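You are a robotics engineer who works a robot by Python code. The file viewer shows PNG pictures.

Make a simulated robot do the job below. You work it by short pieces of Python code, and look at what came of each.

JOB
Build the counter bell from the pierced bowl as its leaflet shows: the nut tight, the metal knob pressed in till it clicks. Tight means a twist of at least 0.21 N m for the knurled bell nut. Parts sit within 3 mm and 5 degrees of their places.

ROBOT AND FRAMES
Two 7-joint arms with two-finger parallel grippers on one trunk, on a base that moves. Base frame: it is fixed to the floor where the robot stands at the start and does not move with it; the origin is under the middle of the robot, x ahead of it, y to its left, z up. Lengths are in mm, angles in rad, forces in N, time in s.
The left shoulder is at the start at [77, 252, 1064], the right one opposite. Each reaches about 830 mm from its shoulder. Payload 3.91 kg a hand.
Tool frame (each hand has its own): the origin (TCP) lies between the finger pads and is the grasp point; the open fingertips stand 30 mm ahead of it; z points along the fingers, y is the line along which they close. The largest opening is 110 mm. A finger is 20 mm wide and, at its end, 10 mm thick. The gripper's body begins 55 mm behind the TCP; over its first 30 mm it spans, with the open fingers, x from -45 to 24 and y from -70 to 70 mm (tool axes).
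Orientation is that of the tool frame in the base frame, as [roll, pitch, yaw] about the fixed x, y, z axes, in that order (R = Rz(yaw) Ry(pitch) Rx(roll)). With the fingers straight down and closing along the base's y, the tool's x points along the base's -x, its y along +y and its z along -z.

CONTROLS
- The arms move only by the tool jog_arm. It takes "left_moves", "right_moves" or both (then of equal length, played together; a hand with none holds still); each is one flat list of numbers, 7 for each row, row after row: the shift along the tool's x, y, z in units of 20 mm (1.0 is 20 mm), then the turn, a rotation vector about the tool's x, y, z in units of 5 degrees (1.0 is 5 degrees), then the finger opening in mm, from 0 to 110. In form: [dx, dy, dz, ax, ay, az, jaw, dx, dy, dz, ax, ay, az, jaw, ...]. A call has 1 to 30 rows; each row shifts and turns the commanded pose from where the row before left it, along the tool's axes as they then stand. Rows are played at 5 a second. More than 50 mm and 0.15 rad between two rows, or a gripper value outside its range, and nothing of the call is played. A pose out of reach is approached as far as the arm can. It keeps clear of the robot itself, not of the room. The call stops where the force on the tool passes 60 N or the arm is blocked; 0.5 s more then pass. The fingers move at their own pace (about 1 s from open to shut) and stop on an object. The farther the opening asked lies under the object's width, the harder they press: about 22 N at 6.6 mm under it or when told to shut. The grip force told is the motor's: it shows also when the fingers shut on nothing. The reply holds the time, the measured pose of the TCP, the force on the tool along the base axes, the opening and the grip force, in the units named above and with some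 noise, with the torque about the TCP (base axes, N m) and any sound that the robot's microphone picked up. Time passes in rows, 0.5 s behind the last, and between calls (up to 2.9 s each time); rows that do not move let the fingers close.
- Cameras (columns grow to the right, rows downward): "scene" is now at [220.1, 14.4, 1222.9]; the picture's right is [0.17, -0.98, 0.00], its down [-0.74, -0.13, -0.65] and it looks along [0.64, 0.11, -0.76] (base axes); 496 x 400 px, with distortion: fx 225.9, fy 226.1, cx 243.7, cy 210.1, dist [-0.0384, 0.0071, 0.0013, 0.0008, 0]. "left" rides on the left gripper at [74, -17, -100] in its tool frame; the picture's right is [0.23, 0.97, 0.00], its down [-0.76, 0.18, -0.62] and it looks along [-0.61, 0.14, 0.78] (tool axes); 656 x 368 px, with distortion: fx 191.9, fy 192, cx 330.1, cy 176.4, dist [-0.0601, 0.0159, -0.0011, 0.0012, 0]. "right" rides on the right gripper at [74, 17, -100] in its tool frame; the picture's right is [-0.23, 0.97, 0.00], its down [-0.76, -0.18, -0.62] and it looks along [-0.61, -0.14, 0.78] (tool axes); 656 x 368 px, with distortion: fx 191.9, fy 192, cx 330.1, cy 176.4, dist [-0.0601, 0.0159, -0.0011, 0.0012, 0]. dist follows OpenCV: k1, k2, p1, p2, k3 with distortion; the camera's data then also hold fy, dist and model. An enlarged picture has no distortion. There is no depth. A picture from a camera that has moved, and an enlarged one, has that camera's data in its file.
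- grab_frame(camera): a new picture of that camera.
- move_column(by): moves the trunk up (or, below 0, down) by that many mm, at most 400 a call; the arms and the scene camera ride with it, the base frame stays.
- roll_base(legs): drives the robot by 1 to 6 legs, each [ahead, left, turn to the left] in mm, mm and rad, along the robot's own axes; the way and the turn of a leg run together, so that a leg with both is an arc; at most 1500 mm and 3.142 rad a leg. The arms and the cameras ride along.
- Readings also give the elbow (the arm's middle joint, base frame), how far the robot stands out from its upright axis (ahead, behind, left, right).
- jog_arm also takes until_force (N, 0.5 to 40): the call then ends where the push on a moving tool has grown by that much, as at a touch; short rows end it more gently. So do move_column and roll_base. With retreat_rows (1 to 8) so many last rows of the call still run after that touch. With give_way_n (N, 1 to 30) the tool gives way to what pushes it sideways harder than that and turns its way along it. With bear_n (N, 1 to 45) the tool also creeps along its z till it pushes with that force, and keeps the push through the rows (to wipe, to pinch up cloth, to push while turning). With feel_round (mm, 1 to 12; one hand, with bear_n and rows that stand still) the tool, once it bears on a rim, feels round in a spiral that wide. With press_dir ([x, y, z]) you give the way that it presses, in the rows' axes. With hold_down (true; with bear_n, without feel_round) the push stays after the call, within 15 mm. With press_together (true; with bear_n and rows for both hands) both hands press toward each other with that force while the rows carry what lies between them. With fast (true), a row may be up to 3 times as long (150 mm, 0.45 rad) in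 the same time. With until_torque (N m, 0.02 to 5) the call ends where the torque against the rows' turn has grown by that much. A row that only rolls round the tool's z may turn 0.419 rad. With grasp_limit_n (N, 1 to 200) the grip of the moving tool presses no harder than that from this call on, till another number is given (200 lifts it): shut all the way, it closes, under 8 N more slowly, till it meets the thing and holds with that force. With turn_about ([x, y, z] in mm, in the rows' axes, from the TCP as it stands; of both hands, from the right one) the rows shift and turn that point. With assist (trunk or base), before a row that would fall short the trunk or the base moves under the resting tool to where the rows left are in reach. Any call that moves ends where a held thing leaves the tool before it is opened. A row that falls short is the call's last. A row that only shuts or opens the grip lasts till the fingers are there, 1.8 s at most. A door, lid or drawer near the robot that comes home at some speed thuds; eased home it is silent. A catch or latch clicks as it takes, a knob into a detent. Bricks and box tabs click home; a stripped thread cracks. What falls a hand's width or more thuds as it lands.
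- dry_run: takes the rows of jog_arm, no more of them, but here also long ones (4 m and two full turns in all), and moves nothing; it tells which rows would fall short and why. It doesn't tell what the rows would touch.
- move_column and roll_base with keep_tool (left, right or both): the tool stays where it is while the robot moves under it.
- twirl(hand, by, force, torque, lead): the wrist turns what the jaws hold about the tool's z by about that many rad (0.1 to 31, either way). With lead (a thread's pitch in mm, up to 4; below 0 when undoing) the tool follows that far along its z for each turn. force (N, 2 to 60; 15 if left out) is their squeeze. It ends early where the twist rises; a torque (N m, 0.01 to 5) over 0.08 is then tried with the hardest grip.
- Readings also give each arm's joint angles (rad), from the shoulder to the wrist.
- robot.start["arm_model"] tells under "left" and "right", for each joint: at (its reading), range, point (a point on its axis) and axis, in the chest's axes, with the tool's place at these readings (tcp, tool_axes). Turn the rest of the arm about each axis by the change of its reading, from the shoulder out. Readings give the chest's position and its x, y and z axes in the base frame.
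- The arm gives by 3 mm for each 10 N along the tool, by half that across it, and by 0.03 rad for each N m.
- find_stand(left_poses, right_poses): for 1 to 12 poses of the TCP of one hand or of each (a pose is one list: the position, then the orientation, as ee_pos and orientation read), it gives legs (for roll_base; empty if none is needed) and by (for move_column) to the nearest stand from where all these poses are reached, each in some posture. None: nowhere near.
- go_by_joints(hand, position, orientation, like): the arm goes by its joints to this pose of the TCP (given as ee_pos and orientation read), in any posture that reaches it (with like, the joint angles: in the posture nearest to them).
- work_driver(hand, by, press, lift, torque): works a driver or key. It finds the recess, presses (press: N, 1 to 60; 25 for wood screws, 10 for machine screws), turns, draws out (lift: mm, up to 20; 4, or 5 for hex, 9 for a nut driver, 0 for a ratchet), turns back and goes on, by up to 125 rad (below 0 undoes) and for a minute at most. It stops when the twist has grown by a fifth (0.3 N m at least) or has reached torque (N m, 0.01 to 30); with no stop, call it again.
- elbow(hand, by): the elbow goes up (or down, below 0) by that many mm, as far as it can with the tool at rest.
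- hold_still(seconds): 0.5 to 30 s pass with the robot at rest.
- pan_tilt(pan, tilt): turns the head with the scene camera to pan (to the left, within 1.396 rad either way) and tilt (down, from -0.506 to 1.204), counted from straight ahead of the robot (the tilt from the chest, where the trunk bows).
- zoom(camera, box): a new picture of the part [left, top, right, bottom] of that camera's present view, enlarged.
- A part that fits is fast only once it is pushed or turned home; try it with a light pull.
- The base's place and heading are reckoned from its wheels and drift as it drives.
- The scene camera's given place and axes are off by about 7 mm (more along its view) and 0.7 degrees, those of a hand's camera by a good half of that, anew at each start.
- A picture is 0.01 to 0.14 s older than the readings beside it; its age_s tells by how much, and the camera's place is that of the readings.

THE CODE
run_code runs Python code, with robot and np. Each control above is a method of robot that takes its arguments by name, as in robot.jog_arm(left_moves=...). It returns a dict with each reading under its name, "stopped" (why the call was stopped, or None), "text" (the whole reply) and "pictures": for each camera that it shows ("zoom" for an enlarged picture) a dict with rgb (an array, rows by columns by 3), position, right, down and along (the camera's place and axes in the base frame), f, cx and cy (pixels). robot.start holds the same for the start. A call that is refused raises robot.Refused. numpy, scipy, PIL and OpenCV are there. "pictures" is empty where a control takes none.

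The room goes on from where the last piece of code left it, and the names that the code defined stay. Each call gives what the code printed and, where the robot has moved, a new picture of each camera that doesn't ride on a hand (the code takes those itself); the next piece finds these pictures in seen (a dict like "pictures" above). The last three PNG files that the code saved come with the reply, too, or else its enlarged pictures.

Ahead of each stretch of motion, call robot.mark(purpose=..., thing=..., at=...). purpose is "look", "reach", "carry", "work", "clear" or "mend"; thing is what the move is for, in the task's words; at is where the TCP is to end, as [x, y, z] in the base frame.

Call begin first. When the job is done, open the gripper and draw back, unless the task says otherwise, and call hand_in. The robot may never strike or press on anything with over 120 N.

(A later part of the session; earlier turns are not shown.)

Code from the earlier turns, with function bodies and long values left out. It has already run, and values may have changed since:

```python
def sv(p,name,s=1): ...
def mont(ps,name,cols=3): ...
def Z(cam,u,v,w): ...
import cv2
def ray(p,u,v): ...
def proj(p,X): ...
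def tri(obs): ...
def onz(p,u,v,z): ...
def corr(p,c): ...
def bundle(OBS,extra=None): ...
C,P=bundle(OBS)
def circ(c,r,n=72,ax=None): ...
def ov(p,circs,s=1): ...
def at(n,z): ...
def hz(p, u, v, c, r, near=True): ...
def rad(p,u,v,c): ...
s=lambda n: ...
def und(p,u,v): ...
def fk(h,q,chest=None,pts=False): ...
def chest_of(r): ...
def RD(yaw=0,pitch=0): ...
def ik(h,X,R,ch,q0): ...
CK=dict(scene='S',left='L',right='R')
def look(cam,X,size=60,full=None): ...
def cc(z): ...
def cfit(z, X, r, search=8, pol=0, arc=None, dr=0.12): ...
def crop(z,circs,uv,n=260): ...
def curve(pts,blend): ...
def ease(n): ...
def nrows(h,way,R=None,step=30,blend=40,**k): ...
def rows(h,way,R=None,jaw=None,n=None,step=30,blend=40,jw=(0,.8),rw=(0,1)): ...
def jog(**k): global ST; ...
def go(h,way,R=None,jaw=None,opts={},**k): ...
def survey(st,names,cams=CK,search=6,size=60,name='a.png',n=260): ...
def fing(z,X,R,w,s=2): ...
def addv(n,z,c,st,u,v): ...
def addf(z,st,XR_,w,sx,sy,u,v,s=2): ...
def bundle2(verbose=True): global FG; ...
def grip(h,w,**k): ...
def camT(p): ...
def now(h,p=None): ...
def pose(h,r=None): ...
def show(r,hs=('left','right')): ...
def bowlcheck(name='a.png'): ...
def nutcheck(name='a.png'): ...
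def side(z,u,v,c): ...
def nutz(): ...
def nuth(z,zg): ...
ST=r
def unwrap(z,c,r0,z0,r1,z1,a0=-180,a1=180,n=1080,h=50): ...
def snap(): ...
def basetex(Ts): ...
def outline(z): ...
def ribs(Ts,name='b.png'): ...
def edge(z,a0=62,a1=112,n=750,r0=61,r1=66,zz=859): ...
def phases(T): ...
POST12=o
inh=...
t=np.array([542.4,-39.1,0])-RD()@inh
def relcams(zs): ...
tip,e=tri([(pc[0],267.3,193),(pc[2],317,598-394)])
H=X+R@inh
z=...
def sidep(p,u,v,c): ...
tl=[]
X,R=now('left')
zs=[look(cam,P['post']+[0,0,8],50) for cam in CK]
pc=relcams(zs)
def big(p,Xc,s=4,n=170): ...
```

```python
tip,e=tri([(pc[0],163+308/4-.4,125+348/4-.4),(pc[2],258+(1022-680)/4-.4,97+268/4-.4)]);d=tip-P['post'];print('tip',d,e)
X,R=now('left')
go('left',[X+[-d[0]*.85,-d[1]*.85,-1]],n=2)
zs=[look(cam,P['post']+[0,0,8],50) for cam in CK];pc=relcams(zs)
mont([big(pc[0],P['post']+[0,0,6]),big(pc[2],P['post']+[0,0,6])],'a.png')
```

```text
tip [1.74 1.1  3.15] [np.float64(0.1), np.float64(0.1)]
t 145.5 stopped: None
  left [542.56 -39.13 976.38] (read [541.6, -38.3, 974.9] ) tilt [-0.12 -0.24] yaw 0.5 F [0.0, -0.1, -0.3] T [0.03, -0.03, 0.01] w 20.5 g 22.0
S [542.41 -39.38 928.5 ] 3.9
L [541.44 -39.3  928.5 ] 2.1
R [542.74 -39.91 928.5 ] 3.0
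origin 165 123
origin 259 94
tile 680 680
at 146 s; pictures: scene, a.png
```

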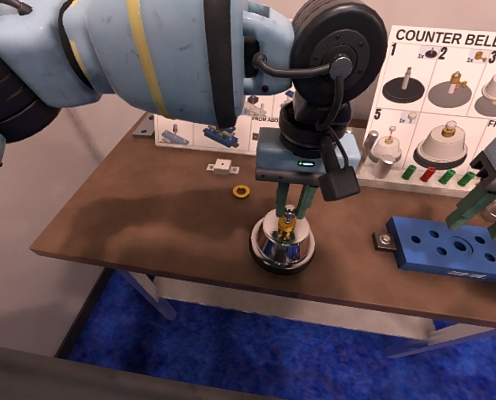

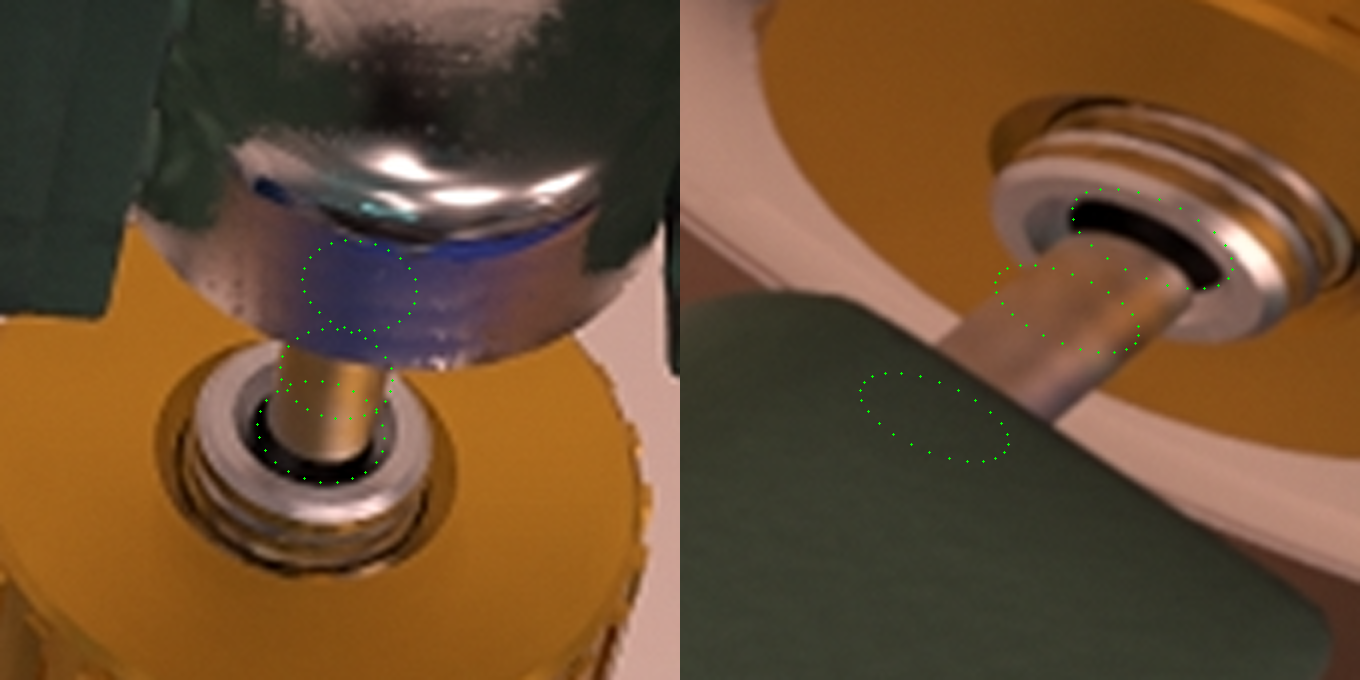

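```python
X,R=now('left');robot.mark(purpose='work',thing='metal knob',at=[X[0],X[1],959])
go('left',[X+[0.1,0.1,-22]],step=3.2,opts=dict(until_force=11))
zs=[look(cam,P['post']+[0,0,5],50) for cam in CK];mont(zs,'a.png',2)
```

```text
t 147.8 stopped: stopped in row 9 (left hand): the force on the tool changed by as much as was asked; the commanded pose now lies on the row's line, as far along as the tool got
  left [542.44 -39.39 963.53] (read [541.8, -38.3, 964.0] ) tilt [-0.19 -0.4 ] yaw 0.4 F [0.6, 0.3, 0.3] T [-0.05, -0.01, 0.0] w 20.5 g 22.0
  > heard: snap
  > stopped in row 9 (left hand): the force on the tool changed by as much as was asked; the commanded pose now lies on the row's line, as far along as the tool got
tile 656 394
at 148 s; pictures: scene, a.png
```

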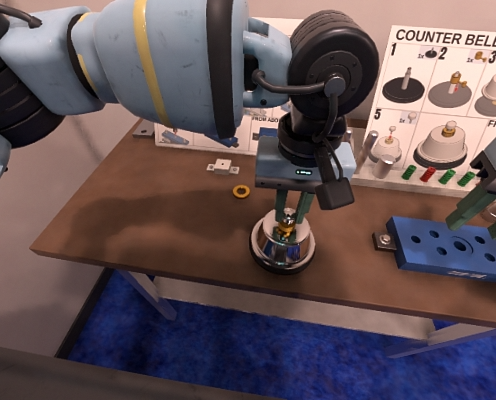

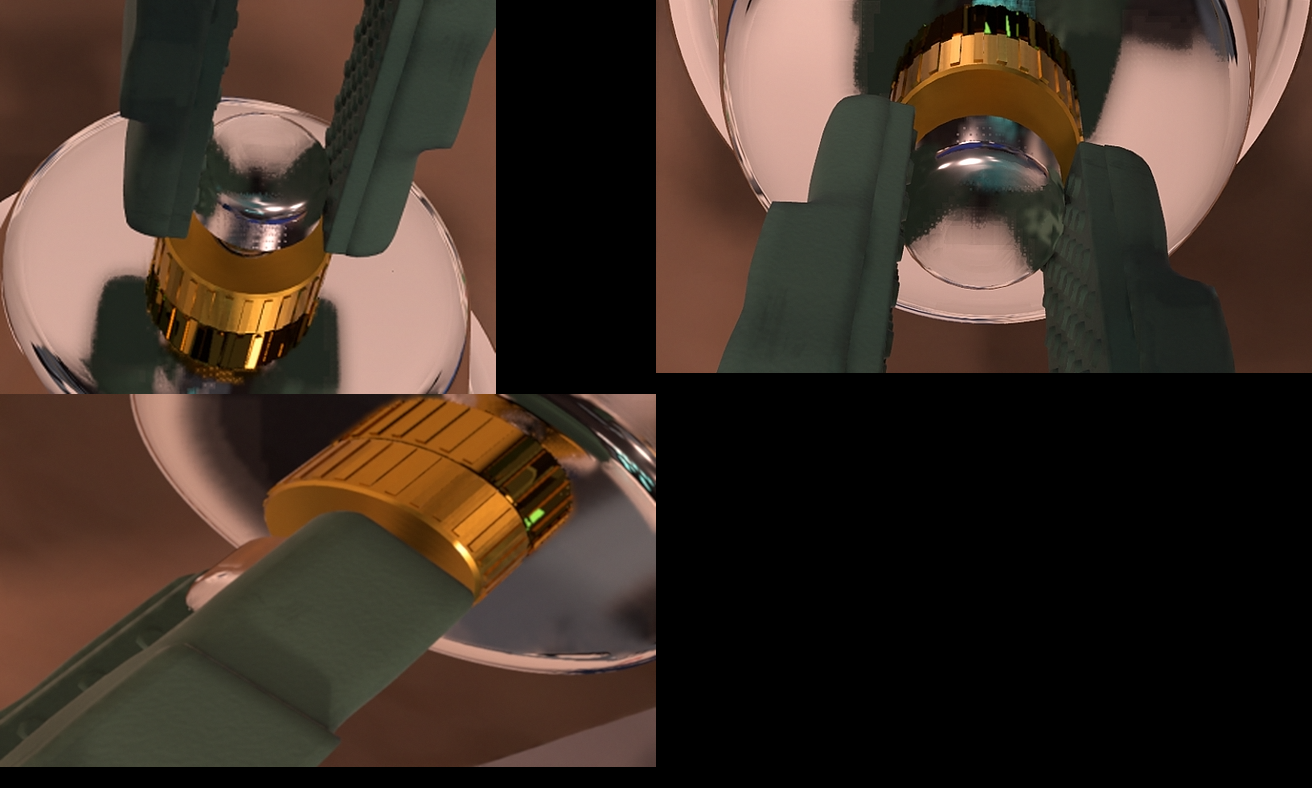

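```python
KA=look('right',P['post']+[0,0,5],50)
jog(left_moves=[0,0,.1,0,0,0,0]*2+[0,0,0,0,0,0,0]*2)
KB=look('right',P['post']+[0,0,5],50)
F=ST['left_mean force'][2];up=max(F,0)*0.3+0.9;print(F,up)
if F>5:
    jog(left_moves=[0,0,-up/40,0,0,0,0]*2+[0,0,0,0,0,0,0]*3)
KC=look('right',P['post']+[0,0,5],50)
mont([KA,KB,KC,look('left',P['post']+[0,0,5],50)],'a.png',2)
```

```text
t 148.7 stopped: None
  left [542.25 -40.21 963.62] (read [541.6, -38.3, 964.0] ) tilt [ 0.11 -0.41] yaw 0.5 F [1.8, 1.4, 9.2] T [0.05, -0.04, -0.01] w 20.5 g 22.0
  > left_mean force: [2.22, 0.84, 9.3]
  > right_mean force: [0.23, -0.24, -0.29]
9.3 3.69
t 149.8 stopped: None
  left [542.26 -40.25 963.59] (read [541.6, -38.3, 964.0] ) tilt [ 0.   -0.37] yaw 0.5 F [1.9, -0.1, 1.2] T [-0.03, -0.09, -0.01] w 20.5 g 22.1
  > left_mean force: [2.22, 0.36, 0.29]
  > right_mean force: [0.05, 0.11, 0.09]
tile 656 373
at 150 s; pictures: scene, a.png
```

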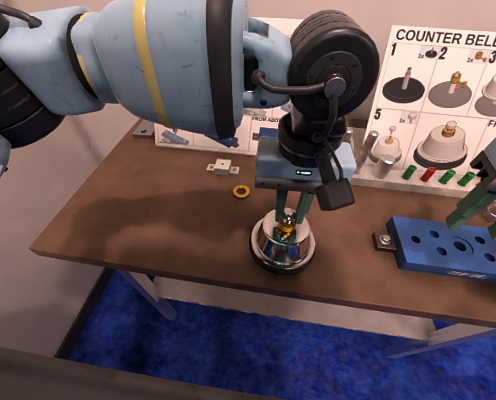

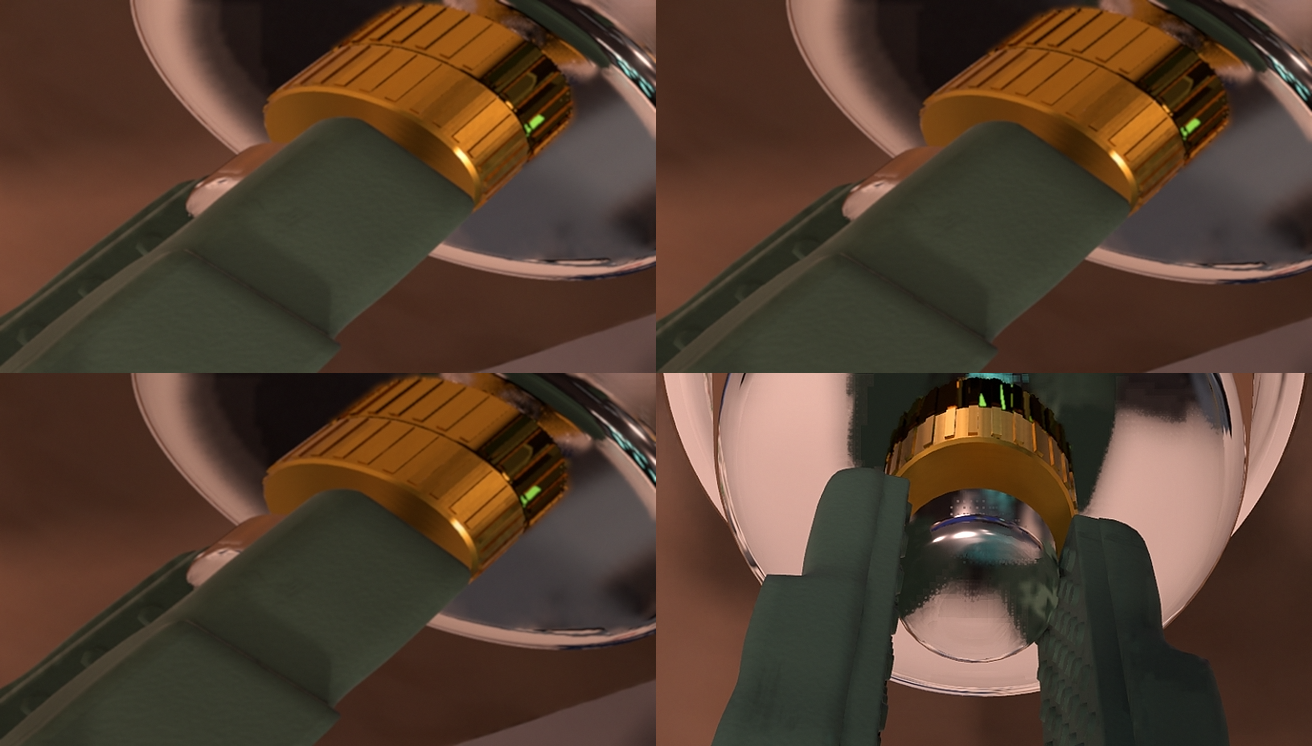

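```python
jog(left_moves=[0,0,-.07,0,0,0,0]+[0,0,0,0,0,0,0]*3)
KD=look('right',P['post']+[0,0,5],50)
mont([KC,KD],'a.png',2)
```

```text
t 150.7 stopped: None
  left [542.19 -39.7  963.62] (read [541.6, -38.3, 964.0] ) tilt [ 0.01 -0.31] yaw 0.4 F [3.6, 0.0, -2.4] T [-0.02, -0.07, 0.0] w 20.5 g 22.2
  > left_mean force: [2.82, -0.2, -1.94]
  > right_mean force: [-0.24, 0.03, -0.22]
tile 656 373
at 151 s; pictures: scene, a.png
```

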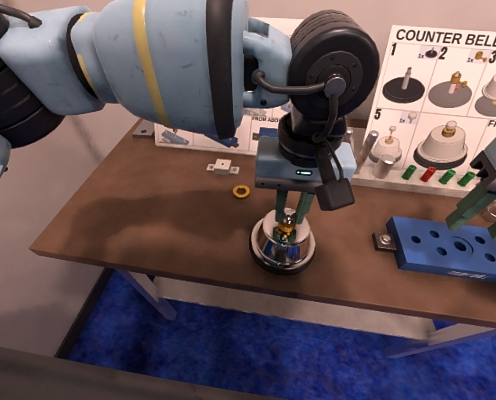

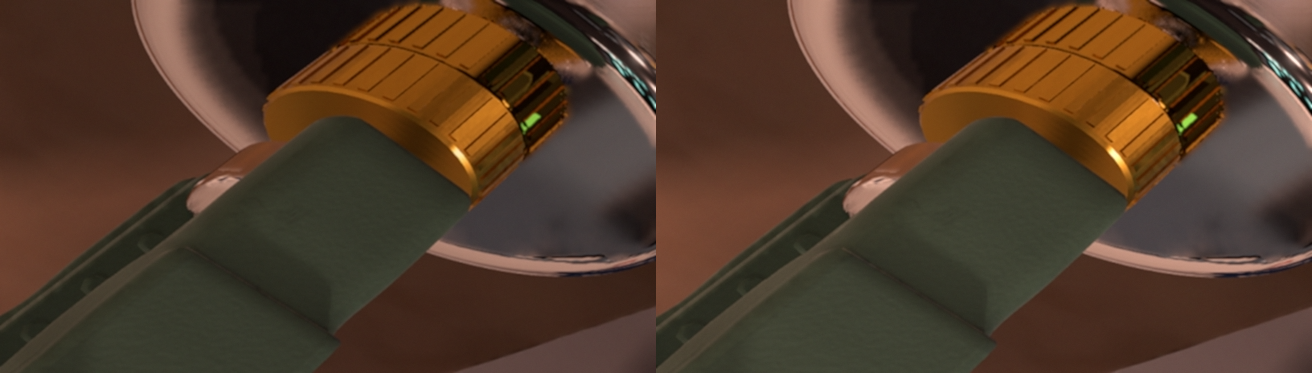

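```python
X,R=now('left');robot.mark(purpose='clear',thing='metal knob',at=[560,170,1030])
grip('left',50)
go('left',[[X[0],X[1],1025],[560,170,1030]],RD(),step=34,blend=30)
f=[look('right',P['post']-[0,0,20],120),look('scene',P['post']-[0,0,25],150),robot.zoom(camera='scene',box=[405,110,480,172])['pictures']['zoom'],look('right',P['post']+[0,0,5],50),robot.zoom(camera='scene',box=[430,115,470,147])['pictures']['zoom'],robot.grab_frame(camera='left')['pictures']['left']]
H=P['post']-[0,0,12.8]
f[0]=ov(cc(f[0]),[(H-[0,0,44],56.5),(H,35)]);f[1]=ov(cc(f[1]),[(H-[0,0,44],56.5),(H,35)])
mont(f,'a.png',2)
```

```text
t 151.5 stopped: None
  left [541.61 -38.66 965.68] (read [541.3, -38.8, 964.6] ) tilt [ 0.08 -0.39] yaw 0.4 F [-0.2, -0.6, -0.1] T [0.0, -0.02, 0.03] w 50.7 g 0.0
  > left_mean force: [0.79, -0.25, -0.48]
  > right_mean force: [0.16, 0.02, -0.18]
t 154.0 stopped: None
  left [ 561.19  170.51 1030.17] (read [559.0, 169.4, 1030.9] ) tilt [0.05 0.04] yaw -0.0 F [0.3, 0.7, 0.1] T [0.0, 0.03, 0.0] w 50.7 g 0.0
tile 656 394
at 154 s; pictures: scene, a.png
```

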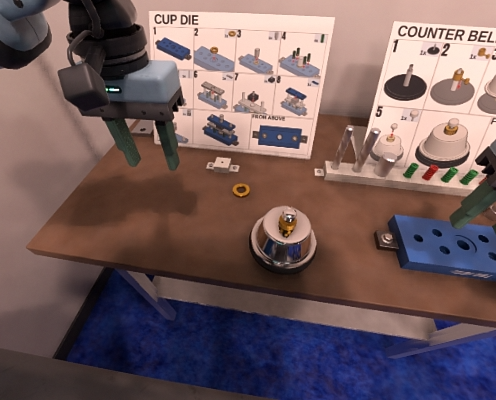

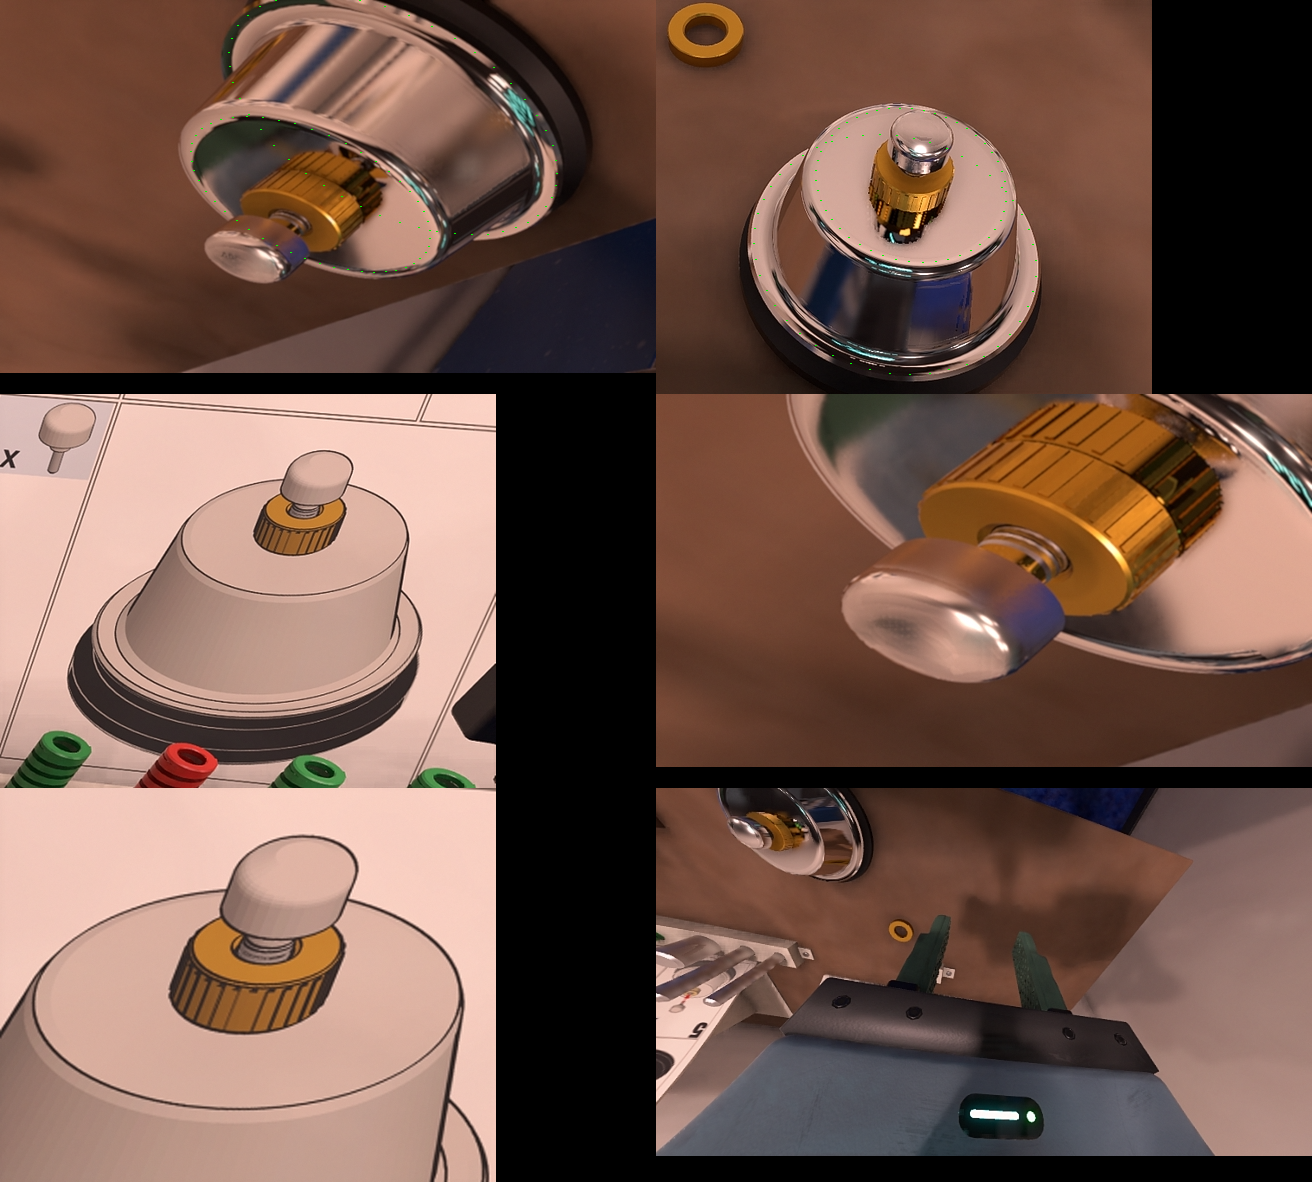

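Request:
hand_in()

```text
Handed in.
```

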